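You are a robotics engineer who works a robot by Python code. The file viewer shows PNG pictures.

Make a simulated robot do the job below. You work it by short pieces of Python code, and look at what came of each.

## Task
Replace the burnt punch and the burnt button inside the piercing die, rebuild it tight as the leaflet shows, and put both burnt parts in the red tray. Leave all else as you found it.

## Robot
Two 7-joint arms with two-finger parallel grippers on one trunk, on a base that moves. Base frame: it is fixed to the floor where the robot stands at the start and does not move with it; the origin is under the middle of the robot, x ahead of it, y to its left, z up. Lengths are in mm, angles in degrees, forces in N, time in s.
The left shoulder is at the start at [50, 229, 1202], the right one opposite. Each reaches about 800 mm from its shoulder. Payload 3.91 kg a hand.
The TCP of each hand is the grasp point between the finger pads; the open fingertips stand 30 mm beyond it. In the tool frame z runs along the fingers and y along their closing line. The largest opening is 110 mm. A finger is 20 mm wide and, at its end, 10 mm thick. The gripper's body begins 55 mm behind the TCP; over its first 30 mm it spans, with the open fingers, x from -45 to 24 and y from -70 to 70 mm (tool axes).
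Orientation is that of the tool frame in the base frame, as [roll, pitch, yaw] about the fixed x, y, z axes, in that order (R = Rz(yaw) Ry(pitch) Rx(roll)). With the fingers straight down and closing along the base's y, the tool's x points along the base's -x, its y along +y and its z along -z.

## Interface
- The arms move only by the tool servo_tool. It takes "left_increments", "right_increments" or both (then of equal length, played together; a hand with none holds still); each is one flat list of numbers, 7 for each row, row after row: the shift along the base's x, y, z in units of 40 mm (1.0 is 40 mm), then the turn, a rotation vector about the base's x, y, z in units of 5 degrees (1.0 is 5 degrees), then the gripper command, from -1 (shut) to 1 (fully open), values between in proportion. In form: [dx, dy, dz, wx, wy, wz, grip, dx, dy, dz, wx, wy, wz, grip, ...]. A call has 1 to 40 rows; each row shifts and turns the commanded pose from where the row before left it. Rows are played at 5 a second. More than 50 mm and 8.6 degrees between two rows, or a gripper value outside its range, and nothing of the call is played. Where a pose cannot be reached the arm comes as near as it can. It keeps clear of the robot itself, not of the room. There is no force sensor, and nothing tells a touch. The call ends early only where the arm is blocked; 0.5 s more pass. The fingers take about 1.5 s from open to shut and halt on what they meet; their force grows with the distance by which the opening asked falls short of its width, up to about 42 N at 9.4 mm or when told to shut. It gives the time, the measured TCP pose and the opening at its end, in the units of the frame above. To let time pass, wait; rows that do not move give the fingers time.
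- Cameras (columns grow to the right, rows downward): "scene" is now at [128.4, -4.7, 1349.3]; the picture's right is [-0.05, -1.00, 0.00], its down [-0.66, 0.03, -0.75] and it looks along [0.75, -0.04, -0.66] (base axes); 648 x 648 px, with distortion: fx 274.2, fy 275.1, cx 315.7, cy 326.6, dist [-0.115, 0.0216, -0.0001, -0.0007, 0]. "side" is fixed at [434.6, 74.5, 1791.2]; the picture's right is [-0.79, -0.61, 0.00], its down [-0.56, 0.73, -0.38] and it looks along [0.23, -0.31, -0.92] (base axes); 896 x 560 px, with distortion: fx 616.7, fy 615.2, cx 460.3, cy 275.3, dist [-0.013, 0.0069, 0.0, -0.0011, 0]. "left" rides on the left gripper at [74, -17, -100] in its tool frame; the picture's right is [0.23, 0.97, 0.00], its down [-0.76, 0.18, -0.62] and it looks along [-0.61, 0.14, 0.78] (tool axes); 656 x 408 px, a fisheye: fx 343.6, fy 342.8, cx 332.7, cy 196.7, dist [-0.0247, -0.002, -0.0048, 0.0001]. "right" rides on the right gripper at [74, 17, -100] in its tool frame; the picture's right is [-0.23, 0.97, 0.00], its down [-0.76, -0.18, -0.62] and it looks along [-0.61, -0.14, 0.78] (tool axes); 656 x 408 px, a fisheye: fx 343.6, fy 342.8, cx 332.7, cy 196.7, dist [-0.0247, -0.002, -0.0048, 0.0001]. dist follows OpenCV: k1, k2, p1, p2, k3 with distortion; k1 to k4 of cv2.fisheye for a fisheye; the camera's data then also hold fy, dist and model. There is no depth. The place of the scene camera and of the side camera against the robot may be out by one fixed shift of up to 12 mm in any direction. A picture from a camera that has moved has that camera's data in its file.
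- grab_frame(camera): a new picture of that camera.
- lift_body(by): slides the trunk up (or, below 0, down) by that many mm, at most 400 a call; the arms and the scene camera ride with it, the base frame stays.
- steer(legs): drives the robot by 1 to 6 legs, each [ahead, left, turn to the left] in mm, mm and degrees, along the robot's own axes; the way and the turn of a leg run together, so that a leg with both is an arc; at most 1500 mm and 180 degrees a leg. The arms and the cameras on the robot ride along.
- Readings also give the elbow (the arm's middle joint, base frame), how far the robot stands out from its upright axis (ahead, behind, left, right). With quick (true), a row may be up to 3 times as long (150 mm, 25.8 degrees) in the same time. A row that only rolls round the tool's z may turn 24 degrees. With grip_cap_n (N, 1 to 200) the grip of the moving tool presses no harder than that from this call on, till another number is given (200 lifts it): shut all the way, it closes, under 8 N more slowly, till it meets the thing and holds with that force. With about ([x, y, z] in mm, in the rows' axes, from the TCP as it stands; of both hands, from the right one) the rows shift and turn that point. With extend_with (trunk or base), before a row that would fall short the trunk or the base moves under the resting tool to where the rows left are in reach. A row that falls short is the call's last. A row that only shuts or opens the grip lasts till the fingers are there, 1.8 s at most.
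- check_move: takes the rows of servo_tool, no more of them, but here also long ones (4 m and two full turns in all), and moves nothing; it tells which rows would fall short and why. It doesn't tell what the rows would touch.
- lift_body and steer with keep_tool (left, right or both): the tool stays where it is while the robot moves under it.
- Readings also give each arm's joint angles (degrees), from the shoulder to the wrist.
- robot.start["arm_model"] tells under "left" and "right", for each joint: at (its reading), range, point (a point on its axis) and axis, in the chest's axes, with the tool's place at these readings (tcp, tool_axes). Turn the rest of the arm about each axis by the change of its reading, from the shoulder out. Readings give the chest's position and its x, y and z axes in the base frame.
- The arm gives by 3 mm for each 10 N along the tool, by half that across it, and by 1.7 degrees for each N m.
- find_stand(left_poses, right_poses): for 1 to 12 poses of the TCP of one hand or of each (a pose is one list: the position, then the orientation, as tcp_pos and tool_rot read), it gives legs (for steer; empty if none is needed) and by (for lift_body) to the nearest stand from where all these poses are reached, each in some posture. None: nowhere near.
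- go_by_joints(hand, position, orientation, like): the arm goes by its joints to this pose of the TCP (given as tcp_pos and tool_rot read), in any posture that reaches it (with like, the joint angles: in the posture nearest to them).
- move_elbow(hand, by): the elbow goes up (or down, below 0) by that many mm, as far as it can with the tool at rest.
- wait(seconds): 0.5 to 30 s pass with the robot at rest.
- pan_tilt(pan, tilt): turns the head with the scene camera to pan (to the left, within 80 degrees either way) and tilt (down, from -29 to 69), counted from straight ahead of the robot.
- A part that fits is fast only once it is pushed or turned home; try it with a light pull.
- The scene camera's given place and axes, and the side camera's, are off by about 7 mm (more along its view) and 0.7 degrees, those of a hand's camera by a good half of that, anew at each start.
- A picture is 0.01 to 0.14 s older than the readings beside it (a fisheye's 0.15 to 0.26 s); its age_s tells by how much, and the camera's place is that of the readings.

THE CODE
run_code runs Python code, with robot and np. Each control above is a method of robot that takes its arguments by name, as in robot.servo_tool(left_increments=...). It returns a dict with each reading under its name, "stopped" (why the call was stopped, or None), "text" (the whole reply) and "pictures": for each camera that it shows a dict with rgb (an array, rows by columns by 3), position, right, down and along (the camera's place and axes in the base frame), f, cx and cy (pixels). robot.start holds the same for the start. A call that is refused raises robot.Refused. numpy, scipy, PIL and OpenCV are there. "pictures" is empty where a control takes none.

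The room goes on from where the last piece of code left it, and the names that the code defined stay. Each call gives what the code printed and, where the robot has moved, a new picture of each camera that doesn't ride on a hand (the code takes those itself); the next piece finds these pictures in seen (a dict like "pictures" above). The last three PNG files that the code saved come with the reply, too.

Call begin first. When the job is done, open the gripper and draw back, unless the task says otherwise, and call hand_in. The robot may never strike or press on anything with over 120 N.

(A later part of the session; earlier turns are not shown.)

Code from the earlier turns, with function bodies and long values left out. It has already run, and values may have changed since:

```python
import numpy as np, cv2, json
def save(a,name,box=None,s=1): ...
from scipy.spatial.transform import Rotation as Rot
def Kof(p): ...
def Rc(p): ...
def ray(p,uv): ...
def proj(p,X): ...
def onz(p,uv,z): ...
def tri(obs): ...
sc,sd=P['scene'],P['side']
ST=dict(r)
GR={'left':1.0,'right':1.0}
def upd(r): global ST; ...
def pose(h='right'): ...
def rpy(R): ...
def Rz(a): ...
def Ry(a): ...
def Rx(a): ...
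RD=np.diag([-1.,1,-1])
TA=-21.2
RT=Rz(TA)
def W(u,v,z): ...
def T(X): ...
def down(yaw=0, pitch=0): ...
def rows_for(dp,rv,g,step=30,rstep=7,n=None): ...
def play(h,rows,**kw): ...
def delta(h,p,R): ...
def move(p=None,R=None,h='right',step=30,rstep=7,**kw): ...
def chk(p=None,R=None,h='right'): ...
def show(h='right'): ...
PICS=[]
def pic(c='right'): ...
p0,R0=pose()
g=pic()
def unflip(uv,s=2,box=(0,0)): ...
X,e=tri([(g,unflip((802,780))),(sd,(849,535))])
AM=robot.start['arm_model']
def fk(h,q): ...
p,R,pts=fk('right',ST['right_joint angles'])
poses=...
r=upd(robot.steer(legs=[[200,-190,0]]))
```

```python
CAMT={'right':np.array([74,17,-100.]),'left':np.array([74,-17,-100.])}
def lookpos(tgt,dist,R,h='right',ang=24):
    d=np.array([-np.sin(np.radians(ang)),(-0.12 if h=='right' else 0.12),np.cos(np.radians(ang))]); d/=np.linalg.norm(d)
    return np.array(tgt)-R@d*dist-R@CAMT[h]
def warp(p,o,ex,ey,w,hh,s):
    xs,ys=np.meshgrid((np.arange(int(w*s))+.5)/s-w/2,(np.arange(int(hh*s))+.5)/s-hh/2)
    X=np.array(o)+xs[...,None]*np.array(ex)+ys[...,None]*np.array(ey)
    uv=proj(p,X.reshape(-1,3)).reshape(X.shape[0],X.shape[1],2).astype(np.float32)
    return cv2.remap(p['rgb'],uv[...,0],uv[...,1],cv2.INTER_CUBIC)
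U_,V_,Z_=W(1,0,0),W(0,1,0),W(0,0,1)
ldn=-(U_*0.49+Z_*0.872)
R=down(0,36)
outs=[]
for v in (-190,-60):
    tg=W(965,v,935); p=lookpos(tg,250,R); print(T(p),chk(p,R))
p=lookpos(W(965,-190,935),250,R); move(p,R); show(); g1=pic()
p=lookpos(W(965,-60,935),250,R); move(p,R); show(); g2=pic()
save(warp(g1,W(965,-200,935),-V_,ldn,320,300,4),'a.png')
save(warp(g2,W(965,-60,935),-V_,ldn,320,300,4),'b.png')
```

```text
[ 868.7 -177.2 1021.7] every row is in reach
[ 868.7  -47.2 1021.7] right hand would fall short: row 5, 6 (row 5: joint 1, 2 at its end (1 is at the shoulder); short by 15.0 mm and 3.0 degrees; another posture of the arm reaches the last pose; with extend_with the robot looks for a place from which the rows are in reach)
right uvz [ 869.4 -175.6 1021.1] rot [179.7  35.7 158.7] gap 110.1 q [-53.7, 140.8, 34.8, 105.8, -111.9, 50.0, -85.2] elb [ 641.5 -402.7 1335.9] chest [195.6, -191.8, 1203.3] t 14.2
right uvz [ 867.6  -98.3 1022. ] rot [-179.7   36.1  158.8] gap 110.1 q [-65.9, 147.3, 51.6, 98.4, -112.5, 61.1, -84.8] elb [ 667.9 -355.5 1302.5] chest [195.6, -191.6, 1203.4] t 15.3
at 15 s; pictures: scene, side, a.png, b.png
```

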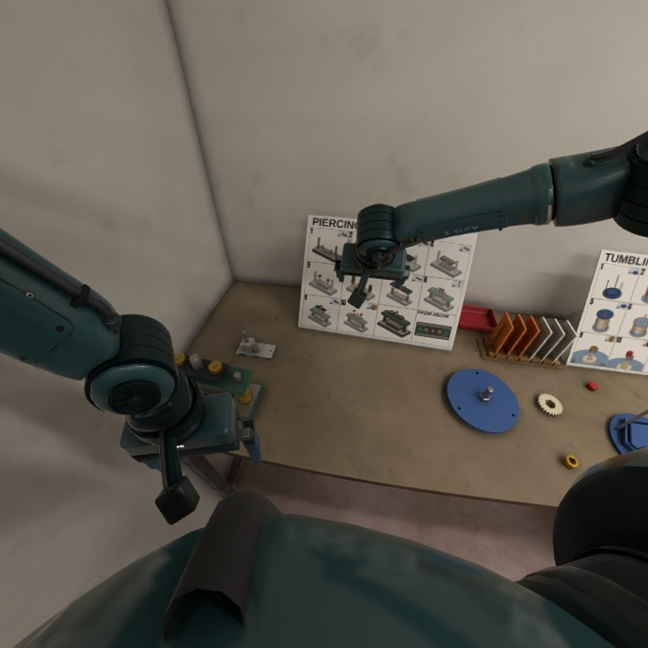

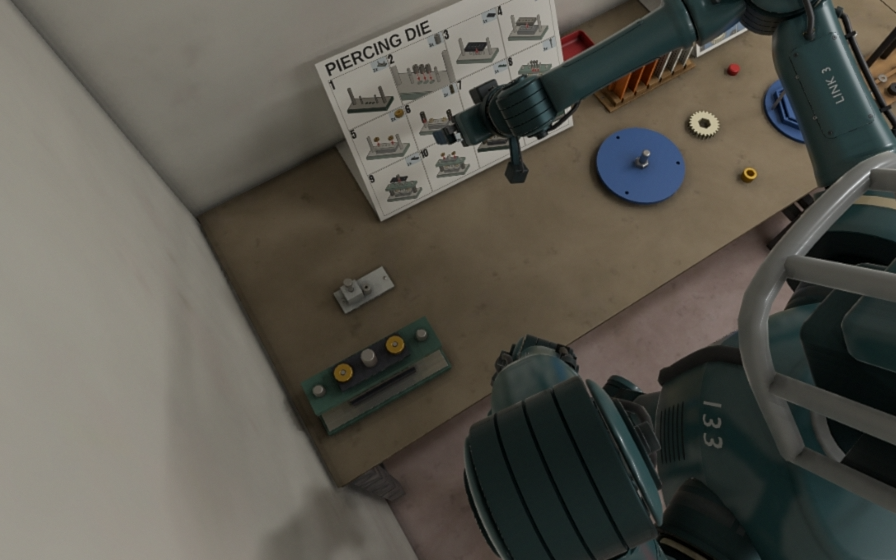

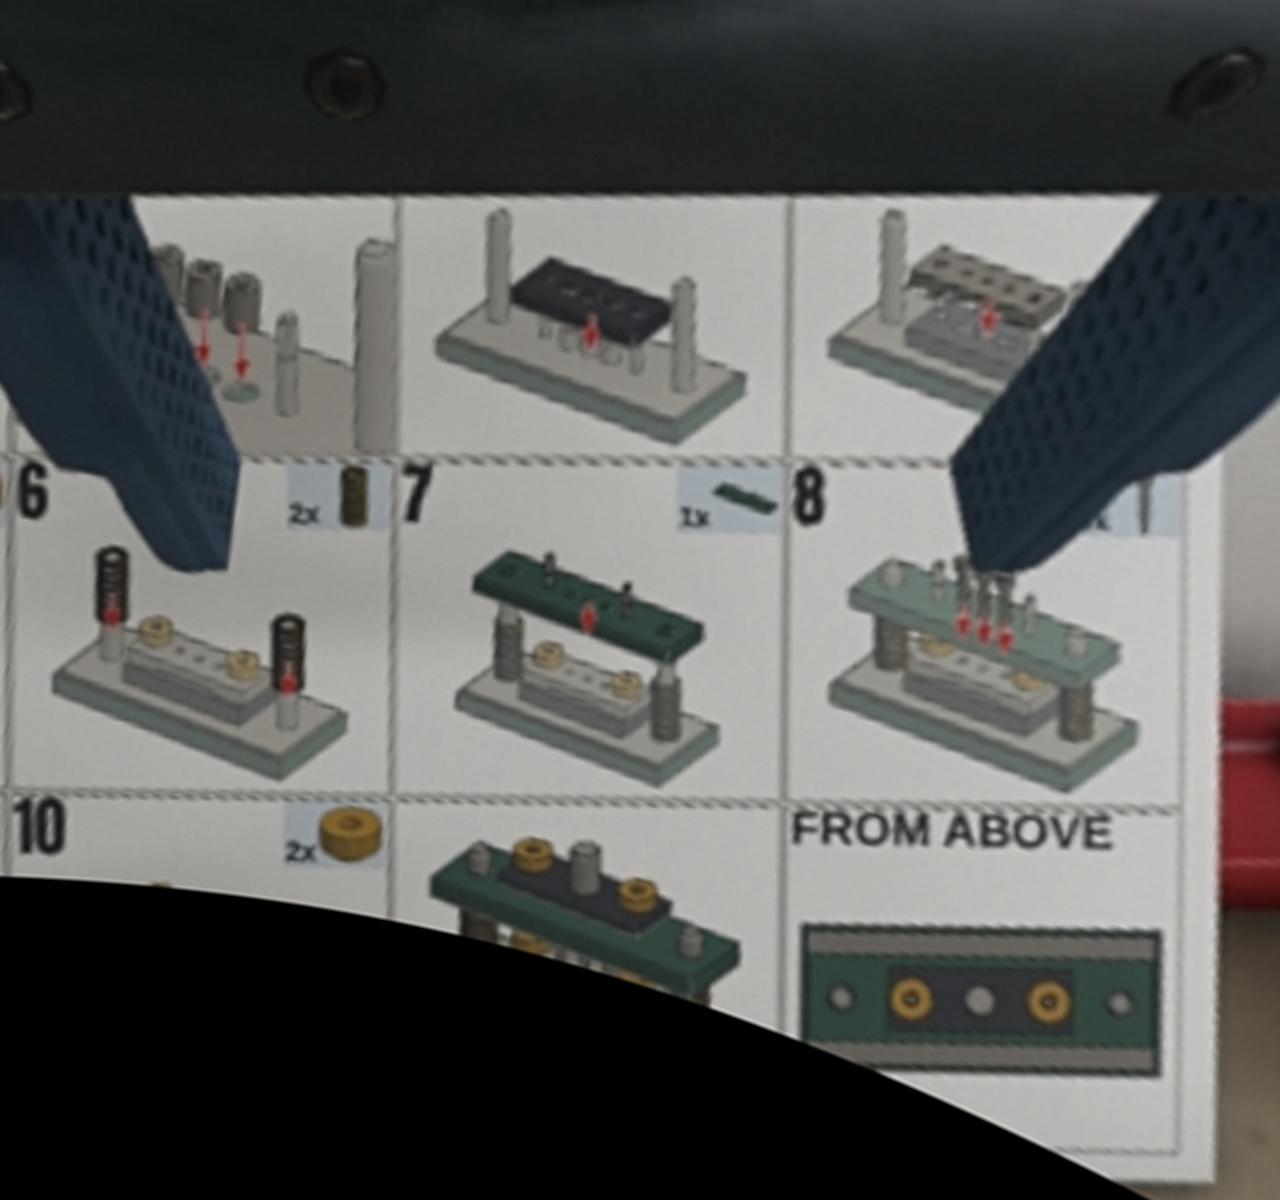

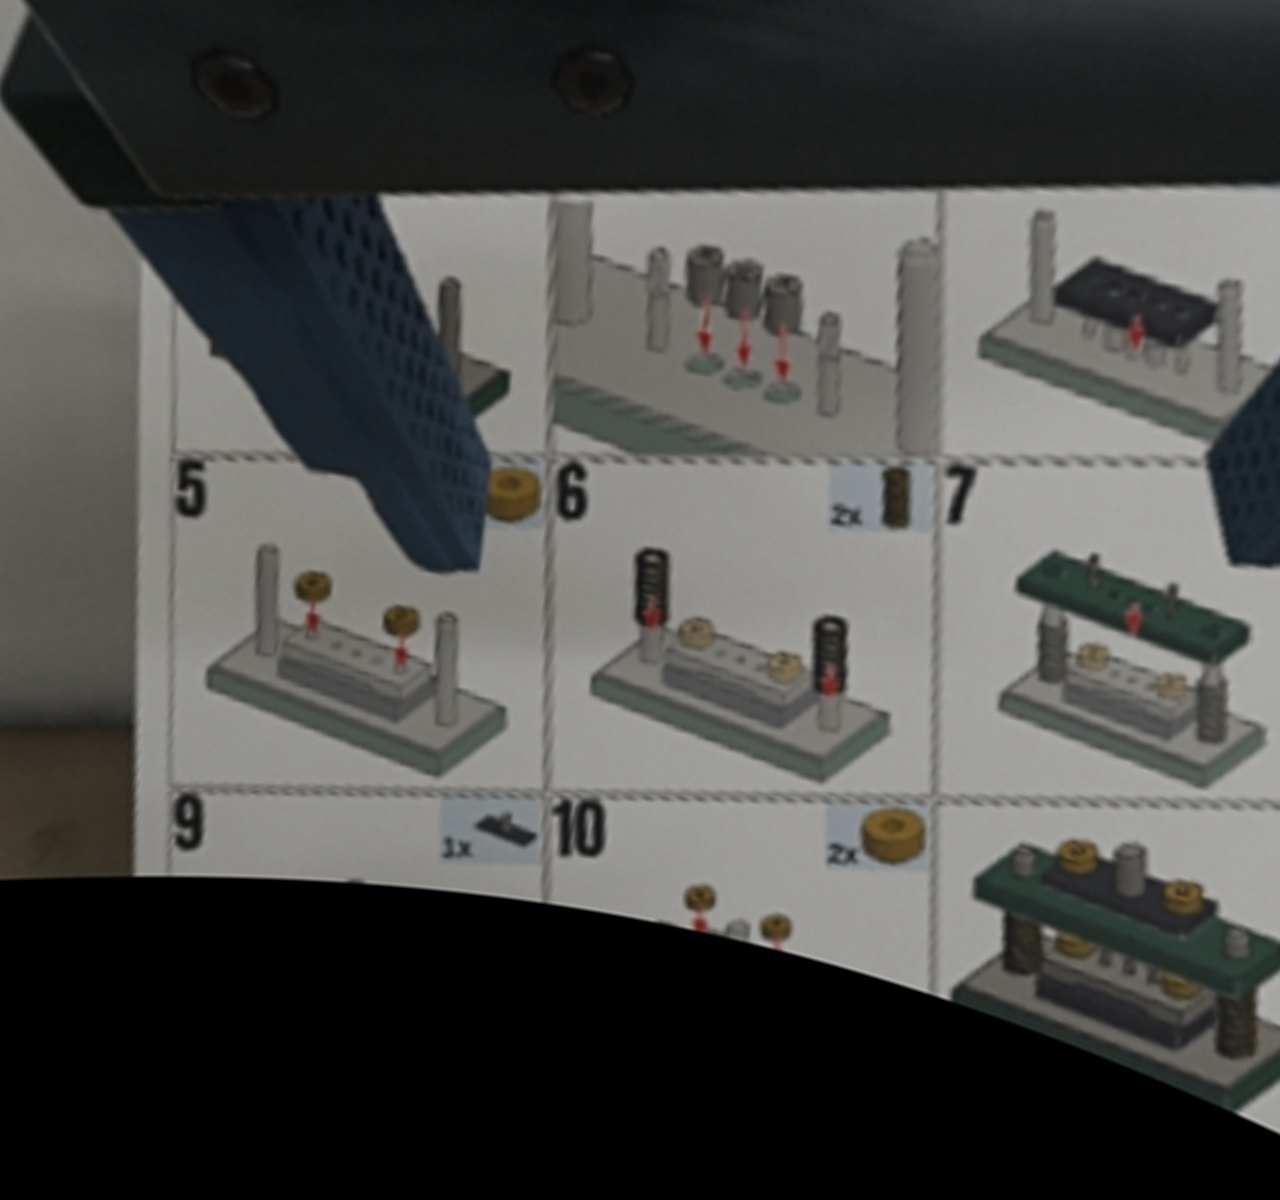

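```python
R=down(0,52); p=lookpos(W(1003,-190,1000),210,R); print(T(p),chk(p,R)); r=move(p,R); show(); g3=pic(); print(r['text'][:300])
R=down(20,52); p=lookpos(W(1003,-40,1000),230,R); print(T(p),chk(p,R)); r=move(p,R); show(); g4=pic()
R=down(20,30); p=lookpos(W(922,-40,850),240,R); print(T(p),chk(p,R)); r=move(p,R); show(); g5=pic()
save(warp(g3,W(1003,-210,1000),-V_,ldn,280,150,5),'a.png')
save(warp(g4,W(1003,-40,1000),-V_,ldn,280,150,5),'b.png')
save(warp(g5,W(922,-70,850),-V_,ldn,320,130,5),'c.png')
```

```text
[ 925.  -182.  1047.2] every row is in reach
right uvz [ 924.8 -182.4 1047.4] rot [179.7  51.8 159.1] gap 110.1 q [-60.6, 136.0, 42.4, 102.1, -134.4, 54.4, -79.2] elb [ 653.6 -421.6 1304.3] chest [195.8, -191.7, 1202.8] t 16.4
t: 16.4
left_tcp_pos: [466.4, -94.6, 1000.2]
left_tool_rot: [179.9, 0.0, -180.0]
left_finger_gap: 110.0
left_joint angles: [150.2, -0.9, -146.7, 137.6, 136.1, -22.2, 71.8]
left_elbow: [415.0, 21.5, 1462.4]
right_tcp_pos: [796.2, -504.5, 1047.4]
right_tool_rot: [179.7, 51.8, 159.1]
right_finger_gap: 
[ 908.1  -63.5 1052. ] every row is in reach
right uvz [ 909.7  -64.6 1053.5] rot [-179.7   52.2  178.8] gap 110.1 q [-62.9, 147.2, 45.7, 97.6, -133.1, 43.3, -85.4] elb [ 663.7 -360.9 1311.2] chest [195.1, -192.0, 1200.8] t 17.9
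[844.1 -56.  940.5] right hand would fall short: row 2, 3, 4 (row 2: joint 1, 2 at its end (1 is at the shoulder); short by 33.0 mm and 6.0 degrees; another posture of the arm reaches the last pose; with extend_with the robot looks for a place from which the rows are in reach)
right uvz [ 890.8  -63.8 1023.5] rot [179.6  46.6 178.2] gap 110.1 q [-66.7, 146.7, 48.1, 98.3, -129.1, 44.9, -88.8] elb [ 674.7 -360.1 1293.8] chest [194.2, -191.3, 1203.9] t 18.5
at 19 s; pictures: scene, side, a.png, b.png, c.png
```

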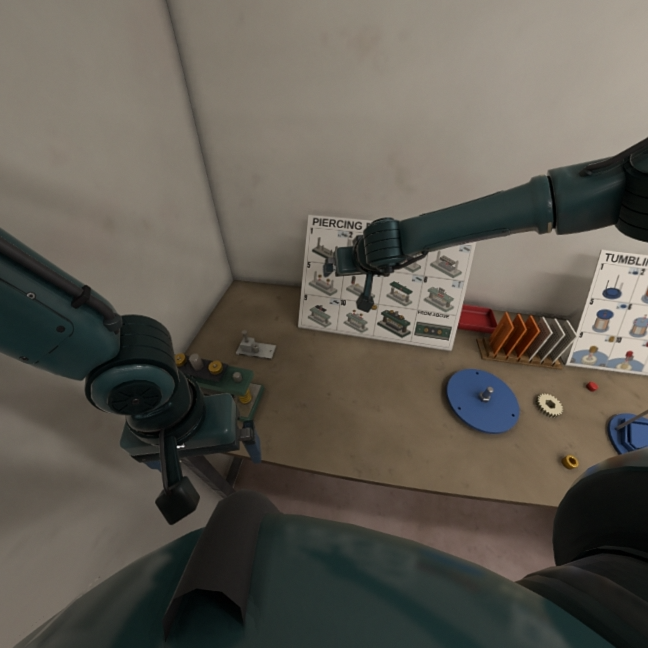

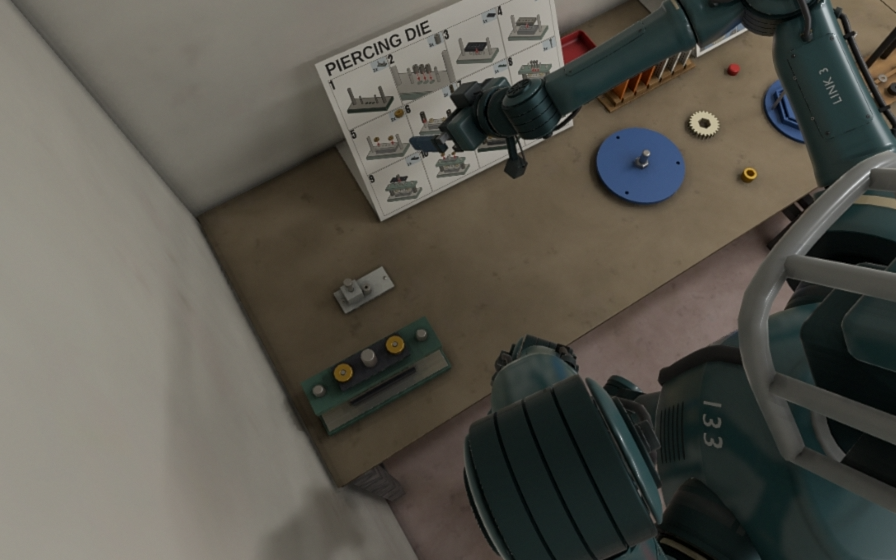

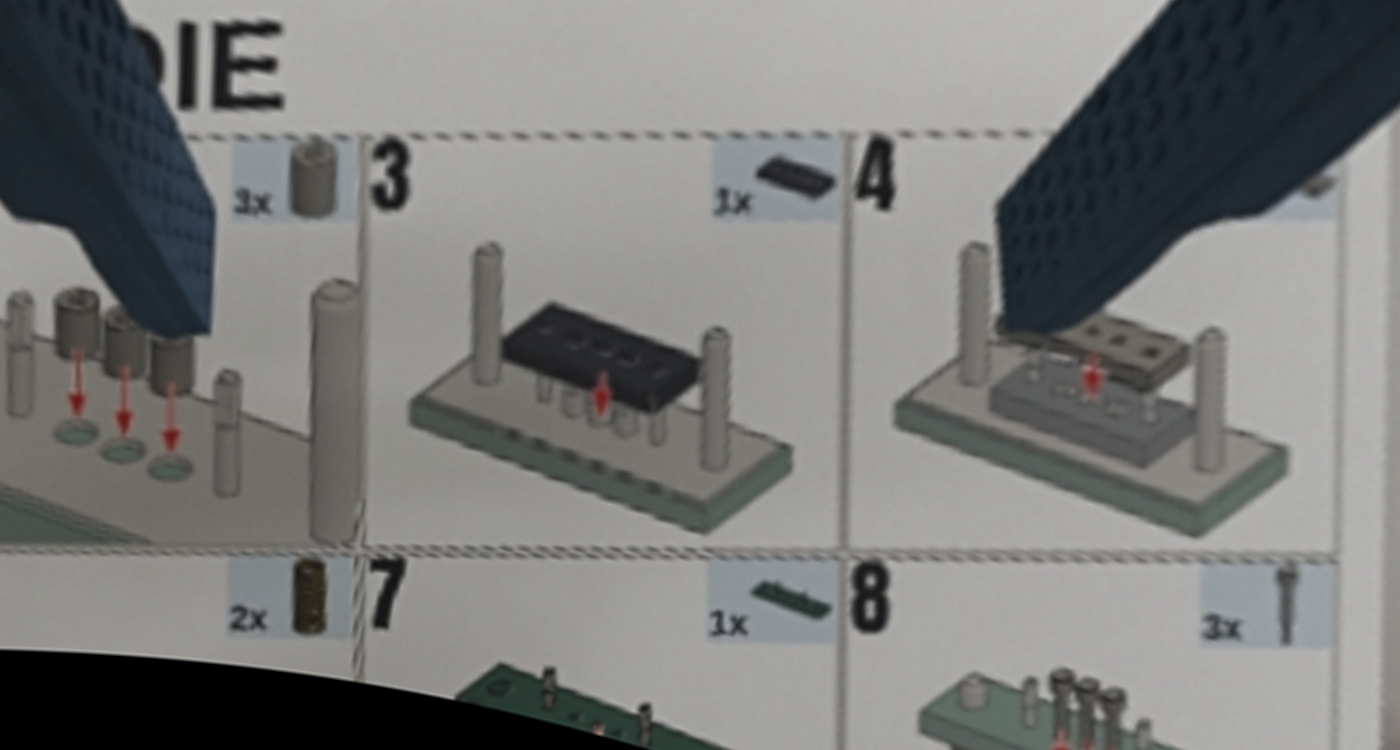

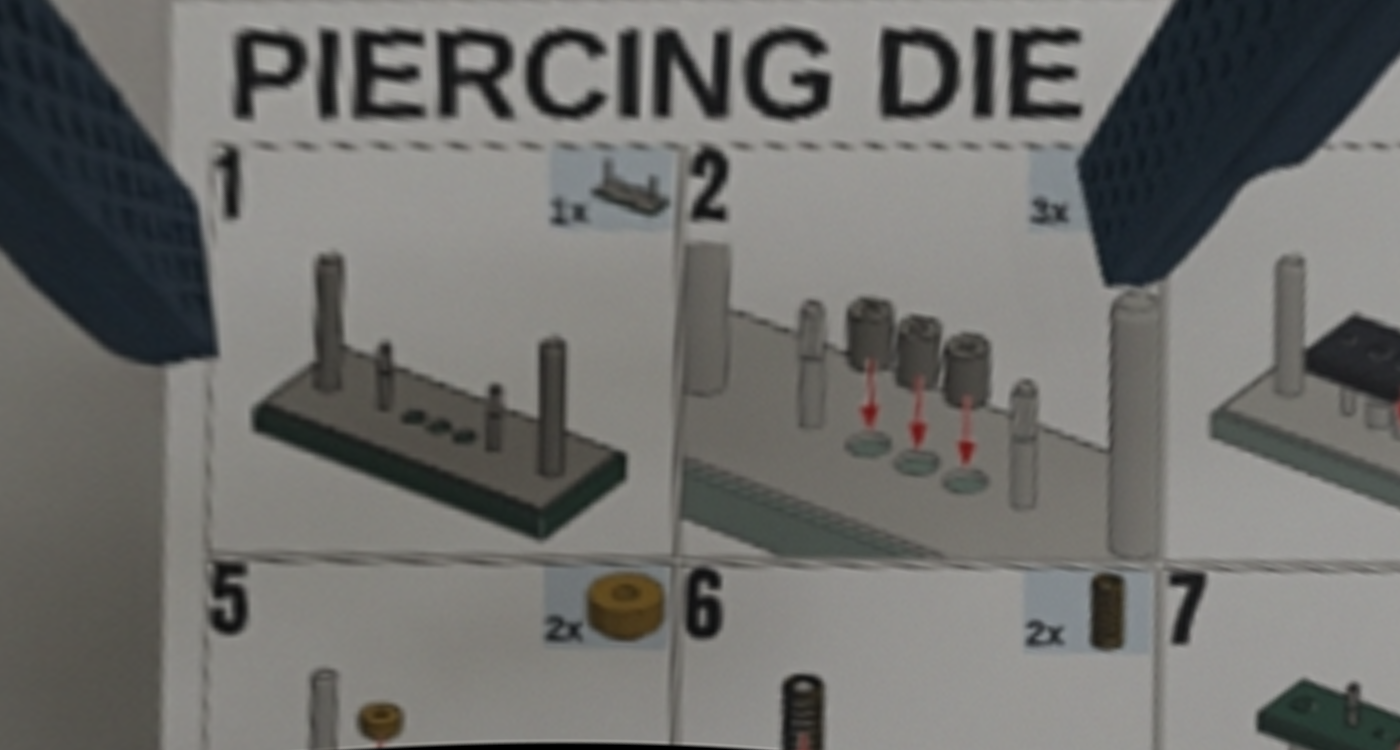

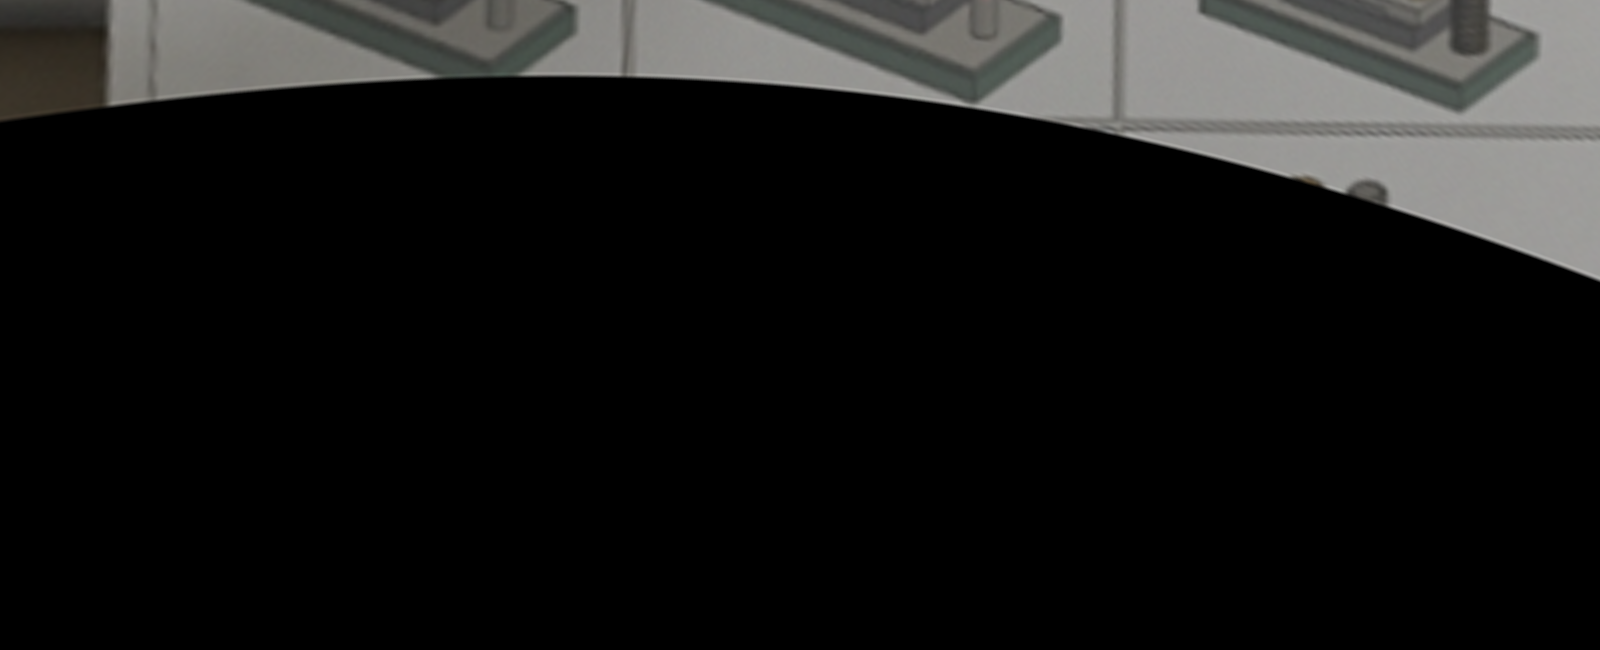

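```python
from scipy.optimize import least_squares
def fastfk(h,q):
    return fk(h,q)
def ik(h,p,R,q0,wpost=0.02,elb=None):
    lo,hi=np.array(AM[h]['range']).T
    def f(q):
        pp,RR,pts=fk(h,q)
        e=[pp-p,Rot.from_matrix(RR@R.T).as_rotvec()*300,wpost*(q-q0)]
        if elb is not None: e.append(0.02*(pts[3]-elb))
        return np.concatenate(e)
    s=least_squares(f,np.clip(q0,lo+.1,hi-.1),bounds=(lo,hi),max_nfev=60)
    pp,RR,pts=fk(h,s.x)
    return s.x,np.linalg.norm(pp-p),pts
def tochest(st,p,R):
    c=W(st[0],st[1],st[3]); Rb=Rz(TA+st[2]); return Rb.T@(p-c),Rb.T@R
def fromchest(st,p): return W(st[0],st[1],st[3])+Rz(TA+st[2])@p
work=[(646,257,860,0),(646,257,1020,0),(646,257,880,70),(646,257,880,-70),(646,300,900,0),(793,190,860,0),(793,190,960,0),(620,0,840,0),(800,0,840,0),(780,-150,840,0),(620,-150,840,0)]
for st in [(310,-10,30,1250),(310,-10,40,1250)]:
    print(st)
    for u,v,z,y in work:
        p,R=tochest(st,W(u,v,z),down(y))
        q,e,pts=ik('right',p,R,np.array([60,55,-70,90,0,70,0.]) if 0 else np.array([60,55,-60,90,-60,60,-100.]))
        print((u,v,z,y),q.round(0),round(e,1),T(fromchest(st,pts[3])))
```

```text
(310, -10, 30, 1250)
(646, 257, 860, 0) [  68.    1.  -98.   73. -109.   76.  -74.] 0.0 [ 707.5  -26.3 1130. ]
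(646, 257, 1020, 0) [ 85.   4. -91.  85. -95.  88. -69.] 0.0 [ 736.3  -29.5 1222.9]
(646, 257, 880, 70) [  73.    1. -102.   75. -104.   74. -142.] 0.0 [ 716.2  -22.8 1154.8]
(646, 257, 880, -70) [  65.    2.  -91.   75. -114.   82.   -5.] 0.0 [ 706.2  -33.5 1118.7]
(646, 300, 900, 0) [  73.   -7.  -98.   64. -103.   78.  -77.] 0.0 [ 692.4   11.  1158.8]
(793, 190, 860, 0) [  70.   15.  -95.   66. -104.   73.  -96.] 0.0 [ 744.5  -92.1 1142.2]
(793, 190, 960, 0) [ 79.  19. -91.  76. -99.  83. -92.] 0.0 [ 762.8 -106.4 1190.5]
(620, 0, 840, 0) [  45.   45.  -89.  123. -134.   82.  -69.] 0.0 [ 712.7 -280.6 1085.5]
(800, 0, 840, 0) [  58.   48.  -87.   96. -114.   72.  -99.] 0.0 [ 739.7 -276.4 1132. ]
(780, -150, 840, 0) [  45.   73.  -81.  110. -116.   63. -108.] 0.0 [ 681.9 -395.2 1173.8]
(620, -150, 840, 0) [  29.   76.  -85.  135. -142.   66.  -79.] 0.0 [ 657.5 -415.  1167.2]
(310, -10, 40, 1250)
(646, 257, 860, 0) [  66.   14.  -95.   84. -113.   78.  -67.] 0.0 [ 744.2  -17.9 1122.2]
(646, 257, 1020, 0) [ 83.  17. -89.  96. -97.  90. -61.] 0.0 [ 771.8  -16.1 1213.2]
(646, 257, 880, 70) [  72.   14. -100.   86. -107.   75. -134.] 0.0 [ 753.9  -11.4 1151.9]
(646, 257, 880, -70) [  61.   15.  -86.   86. -117.   85.    2.] 0.0 [ 739.4  -26.6 1105.1]
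(646, 300, 900, 0) [  72.    8.  -95.   77. -106.   79.  -69.] 0.0 [ 734.5   19.4 1152.2]
(793, 190, 860, 0) [  66.   30.  -91.   79. -108.   74.  -89.] 0.0 [ 780.   -97.  1138.8]
(793, 190, 960, 0) [  75.   34.  -87.   88. -102.   84.  -86.] 0.0 [ 795.5 -108.9 1182.8]
(620, 0, 840, 0) [  37.   56.  -85.  130. -138.   80.  -63.] 0.0 [ 741.8 -266.3 1098.2]
(800, 0, 840, 0) [  50.   62.  -82.  104. -116.   69.  -94.] 0.0 [ 762.5 -274.3 1147.3]
(780, -150, 840, 0) [  37.   86.  -82.  115. -116.   52. -102.] 0.0 [ 713.4 -372.8 1220.6]
(620, -150, 840, 0) [  24.   85.  -90.  139. -151.   57.  -67.] 0.0 [ 707.3 -376.5 1207.5]
at 19 s; pictures: none, as the robot has not moved
```

```python
def chestT(): return np.array(ST['chest position']),np.array(ST['chest axes']).T
def toC(p,R): 
    c,A=chestT(); return A.T@(p-c),A.T@R
def frC(p):
    c,A=chestT(); return c+A@p
move(W(800,-150,1090),down(10,30)); show()
pR=frC(np.array([330,-480,-90.])); 
print(chk(pR,down(21,0))); move(pR,down(21,0)); show()
q0=np.array(ST['right_joint angles'])
p,R=toC(*pose())
q1,e,pts=ik('right',p,R,np.array([20,80,-80,120,-110,60,-100.])); print(q1,e)
for s in np.linspace(0,1,6):
    pp,RR,pts=fk('right',q0+(q1-q0)*s); print(pp,pts[3],pts[5])
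# left target
st=(310,-10,35,1250)
def camup(yaw,up): # tool z forward, tilted up; camera above the hand
    R=np.array([[0,0,1],[0,-1,0],[1,0,0.]]); return Rz(TA+yaw)@Ry(-up)@R
print(np.linalg.det(camup(0,0)))
for Rl,pl in [(camup(0,15),W(500,200,884)),(camup(0,5),W(490,200,884)),(down(0,70),W(480,200,960))]:
    p,R=tochest(st,pl,Rl)
    for j7 in(-90,90):
        q,e,pts=ik('left',p,R,np.array([-30,10,0,100,0,30,j7*1.]))
        print(q.round(0),round(e,1),T(fromchest(st,pts[3])),pts[3],pts[5],p)
```

```text
right uvz [ 799.7 -150.7 1088.3] rot [-179.9   29.9  169.4] gap 110.1 q [-46.8, 133.8, 46.9, 116.1, -98.5, 61.1, -101.5] elb [ 618.2 -439.3 1345.7] chest [194.3, -191.7, 1201.7] t 20.0
every row is in reach
right uvz [ 730.6 -435.9 1113.4] rot [179.6  -0.2 179.9] gap 110.1 q [-18.6, 85.1, 41.6, 108.4, -86.7, 113.2, -163.2] elb [ 503.3 -589.9 1185.6] chest [194.4, -191.7, 1201.8] t 22.4
[  55.7   95.1  -39.1  108.3  -81.3  105.  -164.2] 0.008805723822571783
[ 329.2 -478.8  -88.1] [  60.  -539.   -17.4] [ 329.6 -480.1  101.9]
[ 337.8 -469.4  -86.8] [  67.6 -539.    -8.3] [ 338.1 -469.9  103.2]
[ 341.6 -465.5  -84.7] [  69.7 -539.     2.2] [ 342.  -464.2  105.2]
[ 341.  -466.7  -83.5] [  66.2 -539.    11.9] [ 341.7 -464.2  106.5]
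[ 336.6 -471.8  -84.3] [  58.  -539.    18.8] [ 337.4 -469.8  105.6]
[ 329.3 -478.8  -88.5] [  46.2 -538.9   21.3] [ 330.  -480.1  101.5]
1.0000000000000002
[ -38.    0.  -11.   99.  -37.   48. -153.] 0.0 [ 78.4 105.8 992.3] [-123.3  227.7 -257.7] [ 125.8  168.3 -415.2] [ 276.1   63.  -366. ]
[-24.  27. -41.  99.  19.  43. 165.] 0.0 [ 61.9 251.5 986.2] [ -53.2  356.5 -263.8] [ 125.8  168.3 -415.2] [ 276.1   63.  -366. ]
[ -42.    5.  -13.  108.  -42.   35. -147.] 0.0 [  49.5  112.6 1007.6] [-143.   249.8 -242.4] [ 112.9  177.4 -382.6] [ 267.9   68.8 -366. ]
[-29.  30. -39. 108.  27.  30. 157.] 0.0 [  38.3  256.4 1002.8] [ -69.7  374.1 -247.2] [ 112.9  177.3 -382.6] [ 267.9   68.8 -366. ]
[-51.   6. -16. 141.  34. -29. -46.] 0.0 [  19.    98.2 1039. ] [-176.4  255.5 -211. ] [ 113.5  176.9 -225. ] [ 259.7   74.5 -290. ]
[-35.  36. -36. 141. -27. -27.  33.] 0.0 [   9.8  272.7 1030.8] [ -83.8  403.7 -219.2] [ 113.5  176.9 -225. ] [ 259.7   74.5 -290. ]
at 22 s; pictures: scene, side
```

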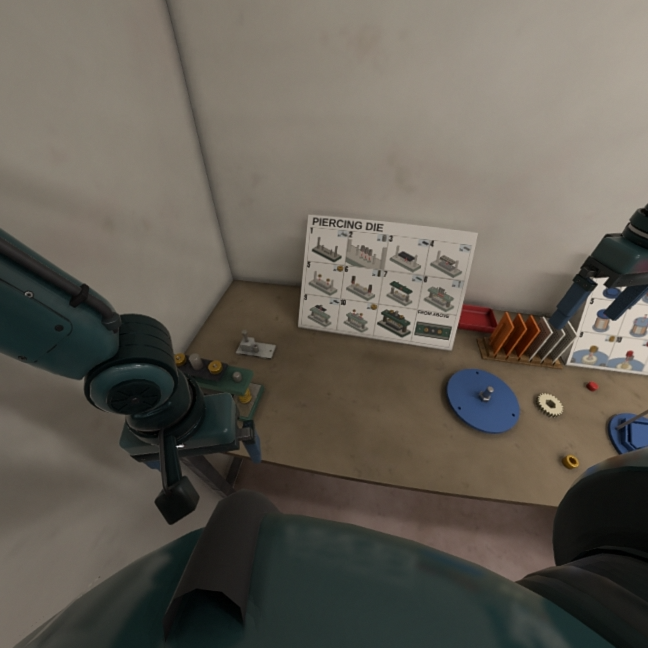

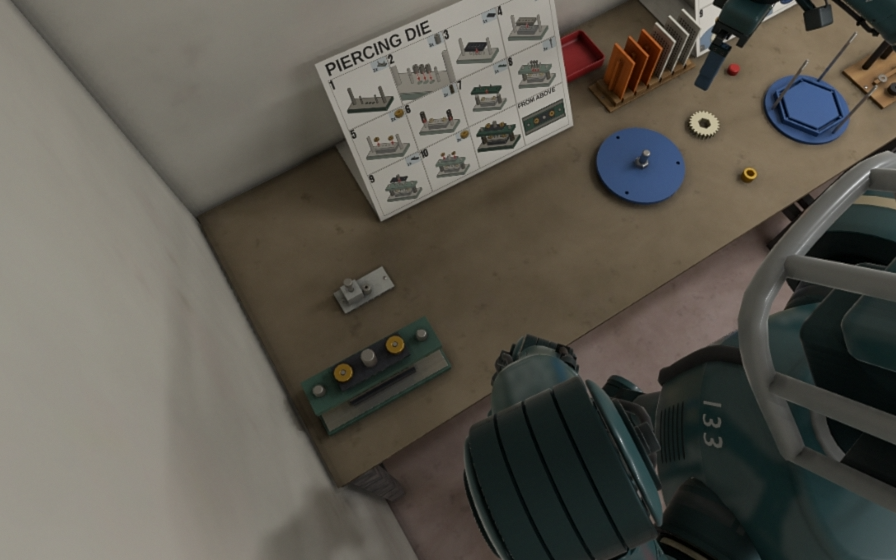

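```python
q0=np.array(ST['right_joint angles'])
pc=np.array([400,-300,-150.]); Rw=down(21,0); p,R=toC(frC(pc),Rw)
q1,e,pts=ik('right',p,R,np.array([60,65,-70,110,-105,80,-120.])); print(q1,e)
for s in np.linspace(0,1,6):
    pp,RR,pts=fk('right',q0+(q1-q0)*s); print(T(frC(pp)),pts[3],RR[:,2])
def goj(h,p,R,like=None):
    kw={} if like is None else dict(like=[float(x) for x in like])
    return upd(robot.go_by_joints(hand=h,position=[float(x) for x in p],orientation=[float(x) for x in rpy(R)],**kw))
goj('right',frC(pc),Rw,q1); show()
d=W(-130,-150,0); r=upd(robot.steer(legs=[[float(d[0]),float(d[1]),0]])); print(r['robot x, y, heading']); show(); show('left')
q0=np.array(ST['left_joint angles'])
for q1 in ([-38,5,-11,99,-37,48,-153],[-24,27,-41,99,19,43,165],[-10,15,-20,100,0,0,0]):
  print(q1)
  for s in np.linspace(0,1,7):
    pp,RR,pts=fk('left',q0+(np.array(q1)-q0)*s); print(pp,pts[3],pts[5])
```

```text
[  74.5   65.7  -63.8  115.5  -90.6  103.5 -131.6] 0.002595806874844777
[ 730.5 -435.9 1113.7] [  60.  -539.   -17.4] [-0.  0. -1.]
[ 731.  -412.3 1084.9] [  68.8 -536.4  -40.4] [-0.   0.1 -1. ]
[ 733.6 -373.  1062.8] [  90.7 -531.4  -58.1] [-0.   0.1 -1. ]
[ 735.4 -325.1 1050.9] [ 122.4 -524.1  -64.6] [-0.   0.1 -1. ]
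[ 734.4 -278.7 1048.3] [ 158.1 -514.9  -55.6] [-0.   0.1 -1. ]
[ 731.9 -243.7 1051.8] [ 190.8 -504.3  -30. ] [ 0.  0. -1.]
right uvz [ 733.1 -244.7 1051.3] rot [179.9  -0.1 179.7] gap 110.1 q [72.5, 65.3, -61.3, 115.5, -91.1, 104.5, -131.5] elb [ 611.1 -506.6 1165.5] chest [194.5, -191.6, 1201.7] t 26.1
[23.5, -286.0, -0.0]
right uvz [ 604.8 -390.9 1051.9] rot [179.9  -0.1 179.9] gap 110.1 q [72.4, 65.3, -61.3, 115.5, -91.1, 104.5, -131.6] elb [ 484.5 -654.8 1168.8] chest [22.1, -283.7, 1201.5] t 28.0
left uvz [340.8 -67.9 999.8] rot [ 179.9    0.  -179.9] gap 110.0 q [150.1, -0.9, -146.7, 137.6, 135.9, -22.2, 71.9] elb [ 248.8   23.6 1463.3] chest [22.1, -283.7, 1201.5] t 28.0
[-38, 5, -11, 99, -37, 48, -153]
[ 271.6   97.4 -202.1] [218.9 213.2 260.2] [271.6  97.3 -12.1]
[ 166.9  -77.9 -218.3] [327.2 213.  139.3] [232.   14.7 -65.7]
[ 100.8 -195.7  -84.8] [359.8 215.2 -18.1] [208.  -40.4 -62.5]
[ 189.2 -197.1   47.9] [ 309.7  220.5 -170.2] [244.  -52.2 -62.2]
[ 335.3 -115.1   18.7] [ 189.7  228.8 -277.4] [ 300.6  -13.3 -138. ]
[ 385.1  -15.9 -158.8] [  30.6  239.7 -309.8] [ 279.9   72.9 -289.7]
[ 265.9   78.  -378.6] [-124.9  252.2 -255.6] [ 120.3  193.  -419.2]
[-24, 27, -41, 99, 19, 43, 165]
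[ 271.6   97.4 -202.1] [218.9 213.2 260.2] [271.6  97.3 -12.1]
[ 199.1  -51.2 -226.3] [322.3 233.8 149.4] [254.6  36.8 -67.3]
[ 161.3 -163.  -156.3] [359.4 255.9   3.8] [245.2  -4.1 -94.7]
[ 221.5 -194.6  -84. ] [ 322.5  279.6 -140.1] [ 261.1  -14.5 -129.4]
[ 322.5 -144.6 -108.1] [ 222.4  304.8 -247. ] [ 276.5   12.  -205.4]
[ 358.3  -45.2 -227.7] [  85.9  331.1 -291.1] [ 242.2   75.6 -317.3]
[ 279.    65.4 -365.4] [ -51.   358.  -263.8] [ 129.   170.8 -415.2]
[-10, 15, -20, 100, 0, 0, 0]
[ 271.6   97.4 -202.1] [218.9 213.2 260.2] [271.6  97.3 -12.1]
[ 194.7  -46.4 -222.1] [315.4 222.3 161.2] [244.1  22.8 -52.1]
[ 146.3 -167.5 -143.4] [359.  233.5  31.4] [231.1 -26.6 -48.3]
[ 208.5 -217.9  -36.4] [ 342.2  247.4 -103.7] [265.9 -36.8 -42.3]
[ 360.3 -175.8  -21.6] [ 268.6  263.8 -217.9] [329.   -0.8 -88.6]
[ 484.2  -51.4 -150.9] [ 152.1  282.5 -288.4] [ 357.7   80.1 -203.9]
[ 469.4  125.3 -359.4] [  16.1  302.6 -299.8] [ 293.6  195.6 -343.9]
at 28 s; pictures: scene, side
```

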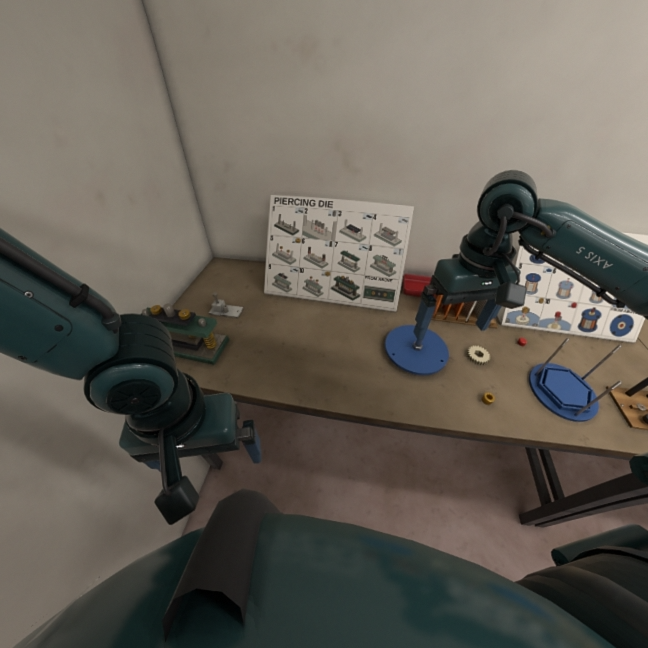

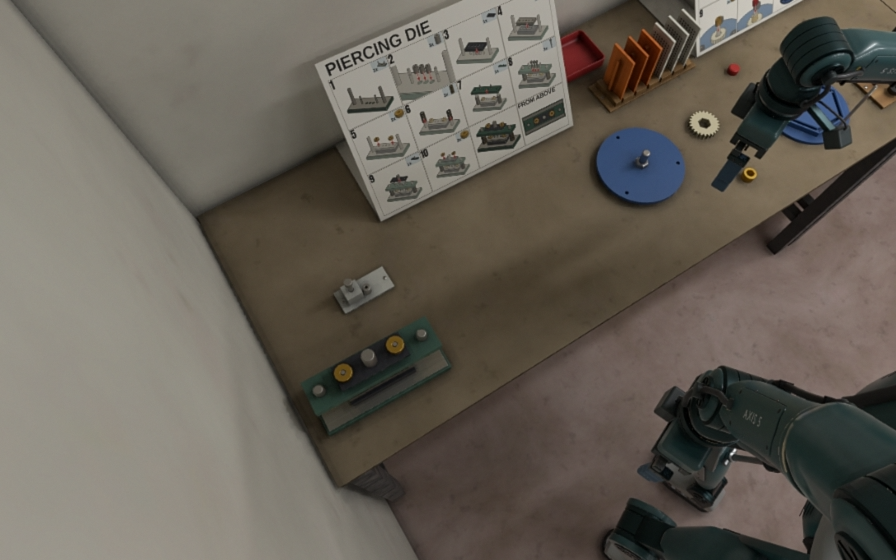

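```python
path=[np.array(ST['left_joint angles']),np.array([110,25,-125,125,100,-20,60.]),np.array([60,45,-80,120,50,0,20.]),np.array([10,35,-40,115,0,25,-50.]),np.array([-38,8,-11,103,-37,45,-150.])]
for a,b in zip(path[:-1],path[1:]):
    for s in (0.33,0.66,1):
        pp,RR,pts=fk('left',a+(b-a)*s); print('tcpC',pp,'tcpT',T(frC(pp)),'elbT',T(frC(pts[3])),'wrC',pts[5])
    print()
```

```text
tcpC [ 268.8   41.1 -214.1] tcpT [ 358.7 -120.2  987.5] elbT [ 283.1   82.3 1416.7] wrC [284.7  83.  -29.5]
tcpC [ 278.9   -3.7 -215.7] tcpT [ 384.4 -158.4  985.9] elbT [ 301.   136.4 1357.7] wrC [302.7  79.  -46.3]
tcpC [ 307.2  -29.2 -216.7] tcpT [ 420.  -171.8  984.9] elbT [ 299.7  183.  1289.4] wrC [326.   88.5 -68.7]

tcpC [ 324.   -75.2 -175.8] tcpT [ 452.4 -208.5 1025.8] elbT [ 288.   211.  1211.6] wrC [331.8  88.7 -80. ]
tcpC [ 364.9  -74.2 -136.6] tcpT [ 490.1 -192.7 1065. ] elbT [ 254.2  229.6 1142.4] wrC [345.2 110.2 -95.3]
tcpC [ 413.9  -29.1 -119. ] tcpT [ 519.3 -132.9 1082.7] elbT [ 201.3  240.3 1088.2] wrC [ 358.5  152.7 -120. ]

tcpC [ 413.1  -23.6 -106. ] tcpT [ 516.6 -128.1 1095.7] elbT [ 177.9  217.5 1030.4] wrC [ 352.6  150.8 -150.9]
tcpC [ 411.8    1.5 -111.4] tcpT [ 506.2 -105.2 1090.3] elbT [137.7 188.3 981.7] wrC [ 343.1  161.7 -187.1]
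tcpC [ 403.7   38.7 -142.2] tcpT [ 485.2  -73.5 1059.5] elbT [ 81.9 152.9 947. ] wrC [ 324.4  186.5 -231.5]

tcpC [ 385.5   52.  -202.2] tcpT [463.4 -67.7 999.5] elbT [ 29.3  89.3 918.5] wrC [ 286.3  186.6 -292.4]
tcpC [ 347.1   69.6 -278.1] tcpT [421.3 -65.3 923.6] elbT [-30.8  20.2 917.6] wrC [ 224.2  193.9 -352.4]
tcpC [ 274.1   88.2 -363.3] tcpT [346.5 -74.4 838.4] elbT [-89.8 -51.5 947.2] wrC [ 130.1  205.7 -402.5]
at 28 s; pictures: none, as the robot has not moved
```

```python
for q in path[1:]:
    pp,RR,pts=fk('left',q); c,A=chestT()
    try:
        goj('left',frC(pp),A@RR,q); show('left')
    except robot.Refused as e:
        print('refused',e); break
print(ST['stands out'])
```

```text
left uvz [ 418.9 -171.3  984.7] rot [-142.7   10.8  156.9] gap 110.0 q [107.3, 26.5, -122.2, 124.8, 97.8, -23.2, 60.7] elb [ 298.   188.2 1275.6] chest [22.1, -283.7, 1201.8] t 30.0
left uvz [ 519.5 -132.4 1082.9] rot [ -86.1   86.3 -159. ] gap 110.0 q [60.3, 45.1, -80.2, 120.0, 43.9, 0.1, 26.1] elb [ 202.6  242.7 1090.8] chest [22.0, -283.7, 1201.0] t 32.1
refused it found no way there; nothing moved
[486.0, 295.0, 498.0, 573.0]
at 32 s; pictures: scene, side
```

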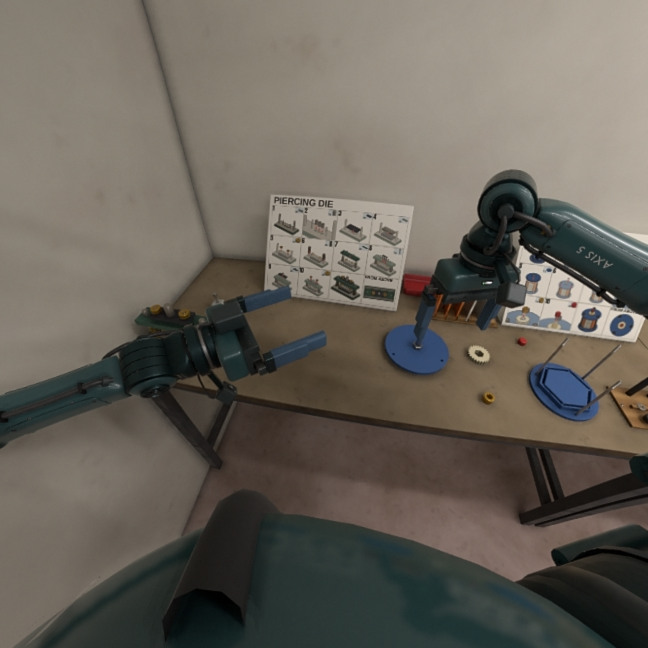

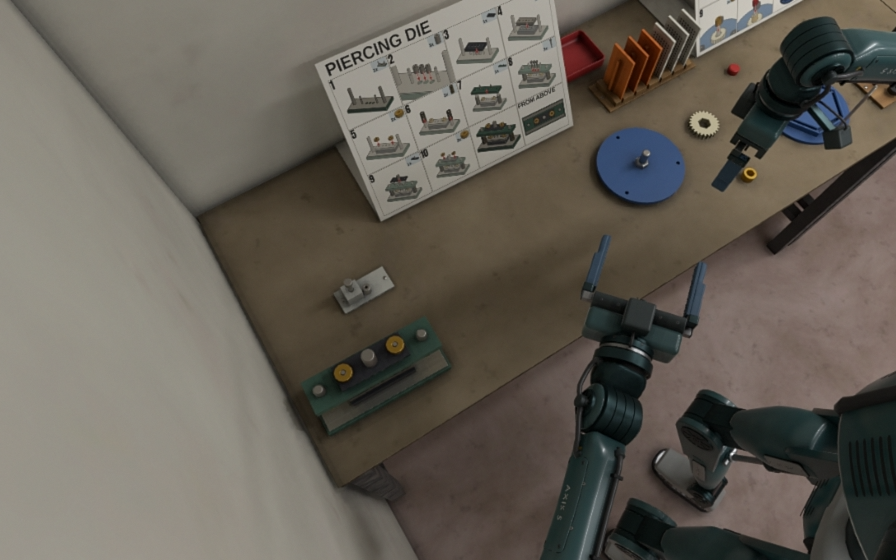

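```python
upd(robot.move_elbow(hand='left',by=-150)); show('left')
c,A=chestT()
# target: camera above the hand, in front of the left hip
pl,Rl=tochest((310,-10,35,1250),W(500,200,884),camup(0,12))
print(pl,Rl)
print(chk(frC(np.array([400,110,-230.])),None,'left'))
move(frC(np.array([400,110,-230.])),None,'left'); show('left')
p,R=pose('left'); print(R, Rot.from_matrix(R.T@(A@Rl)).as_rotvec(degrees=True))
```

```text
left uvz [ 518.6 -133.1 1082.9] rot [ -85.8   86.2 -158.5] gap 110.0 q [59.9, 45.0, -79.8, 120.1, 47.1, -0.2, 22.8] elb [ 200.2  241.3 1083.6] chest [21.2, -283.4, 1201.6] t 33.8
[ 276.1   63.  -366. ] [[-0.2 -0.6  0.8]
 [ 0.1 -0.8 -0.6]
 [ 1.   0.   0.2]]
every row is in reach
left uvz [455.5  -8.5 970.9] rot [ -85.3   86.2 -158.4] gap 110.0 q [63.4, 63.0, -104.0, 110.8, 31.9, 33.6, 30.0] elb [ 120.   276.2 1125.6] chest [21.2, -283.4, 1201.7] t 35.4
[[-0.1  1.   0.3]
 [-0.   0.3 -1. ]
 [-1.  -0.1  0. ]] [  18.5  -55.7 -162.1]
at 35 s; pictures: scene, side
```

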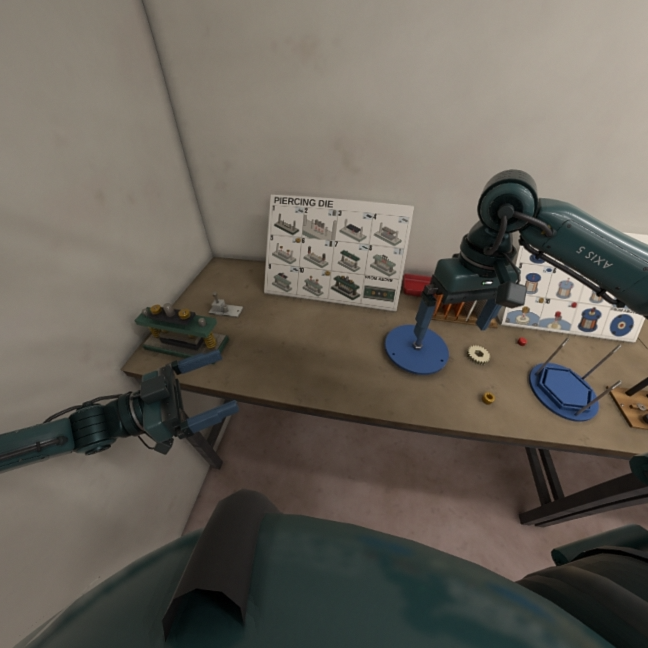

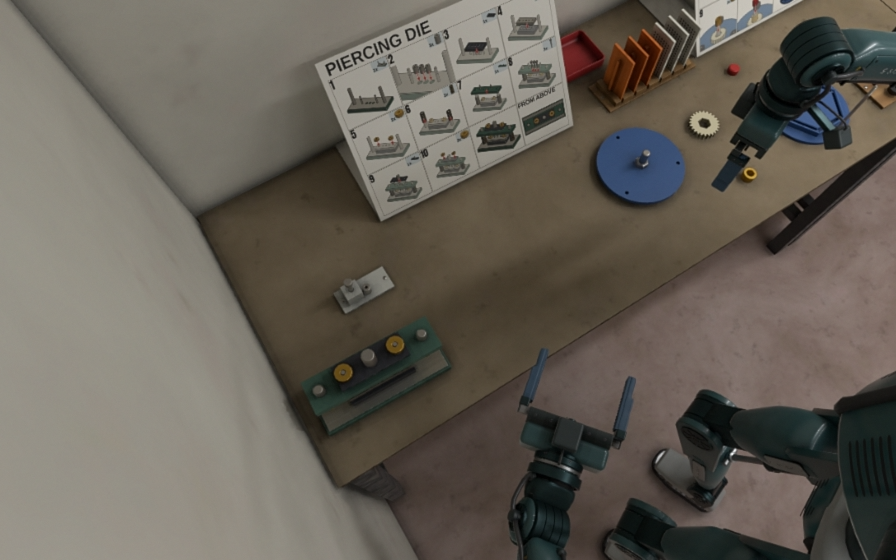

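```python
d=W(20,-100,0); r=upd(robot.steer(legs=[[float(d[0]),float(d[1]),0]])); show('left')
r=upd(robot.move_elbow(hand='left',by=-200)); show('left'); print(r['text'][:200])
```

```text
left uvz [ 476.1 -108.6  972. ] rot [ -85.7   86.1 -158.5] gap 110.0 q [63.4, 62.9, -104.0, 110.7, 31.9, 33.5, 30.0] elb [ 140.3  175.  1127.3] chest [4.9, -385.0, 1201.3] t 37.0
left uvz [ 478.2 -108.6  970.8] rot [ -86.7   86.  -159.6] gap 110.0 q [-1.1, 33.1, -13.4, 110.7, -64.9, 51.3, 105.5] elb [ 59.8  34.4 937.6] chest [6.3, -383.8, 1201.8] t 39.6
t: 39.6
left_tcp_pos: [406.6, -274.2, 970.8]
left_tool_rot: [-86.7, 86.0, -159.6]
left_finger_gap: 110.0
left_joint angles: [-1.1, 33.1, -13.4, 110.7, -64.9, 51.3, 105.5]
left_elbow: [68.2, 10.4, 937.
at 40 s; pictures: scene, side
```

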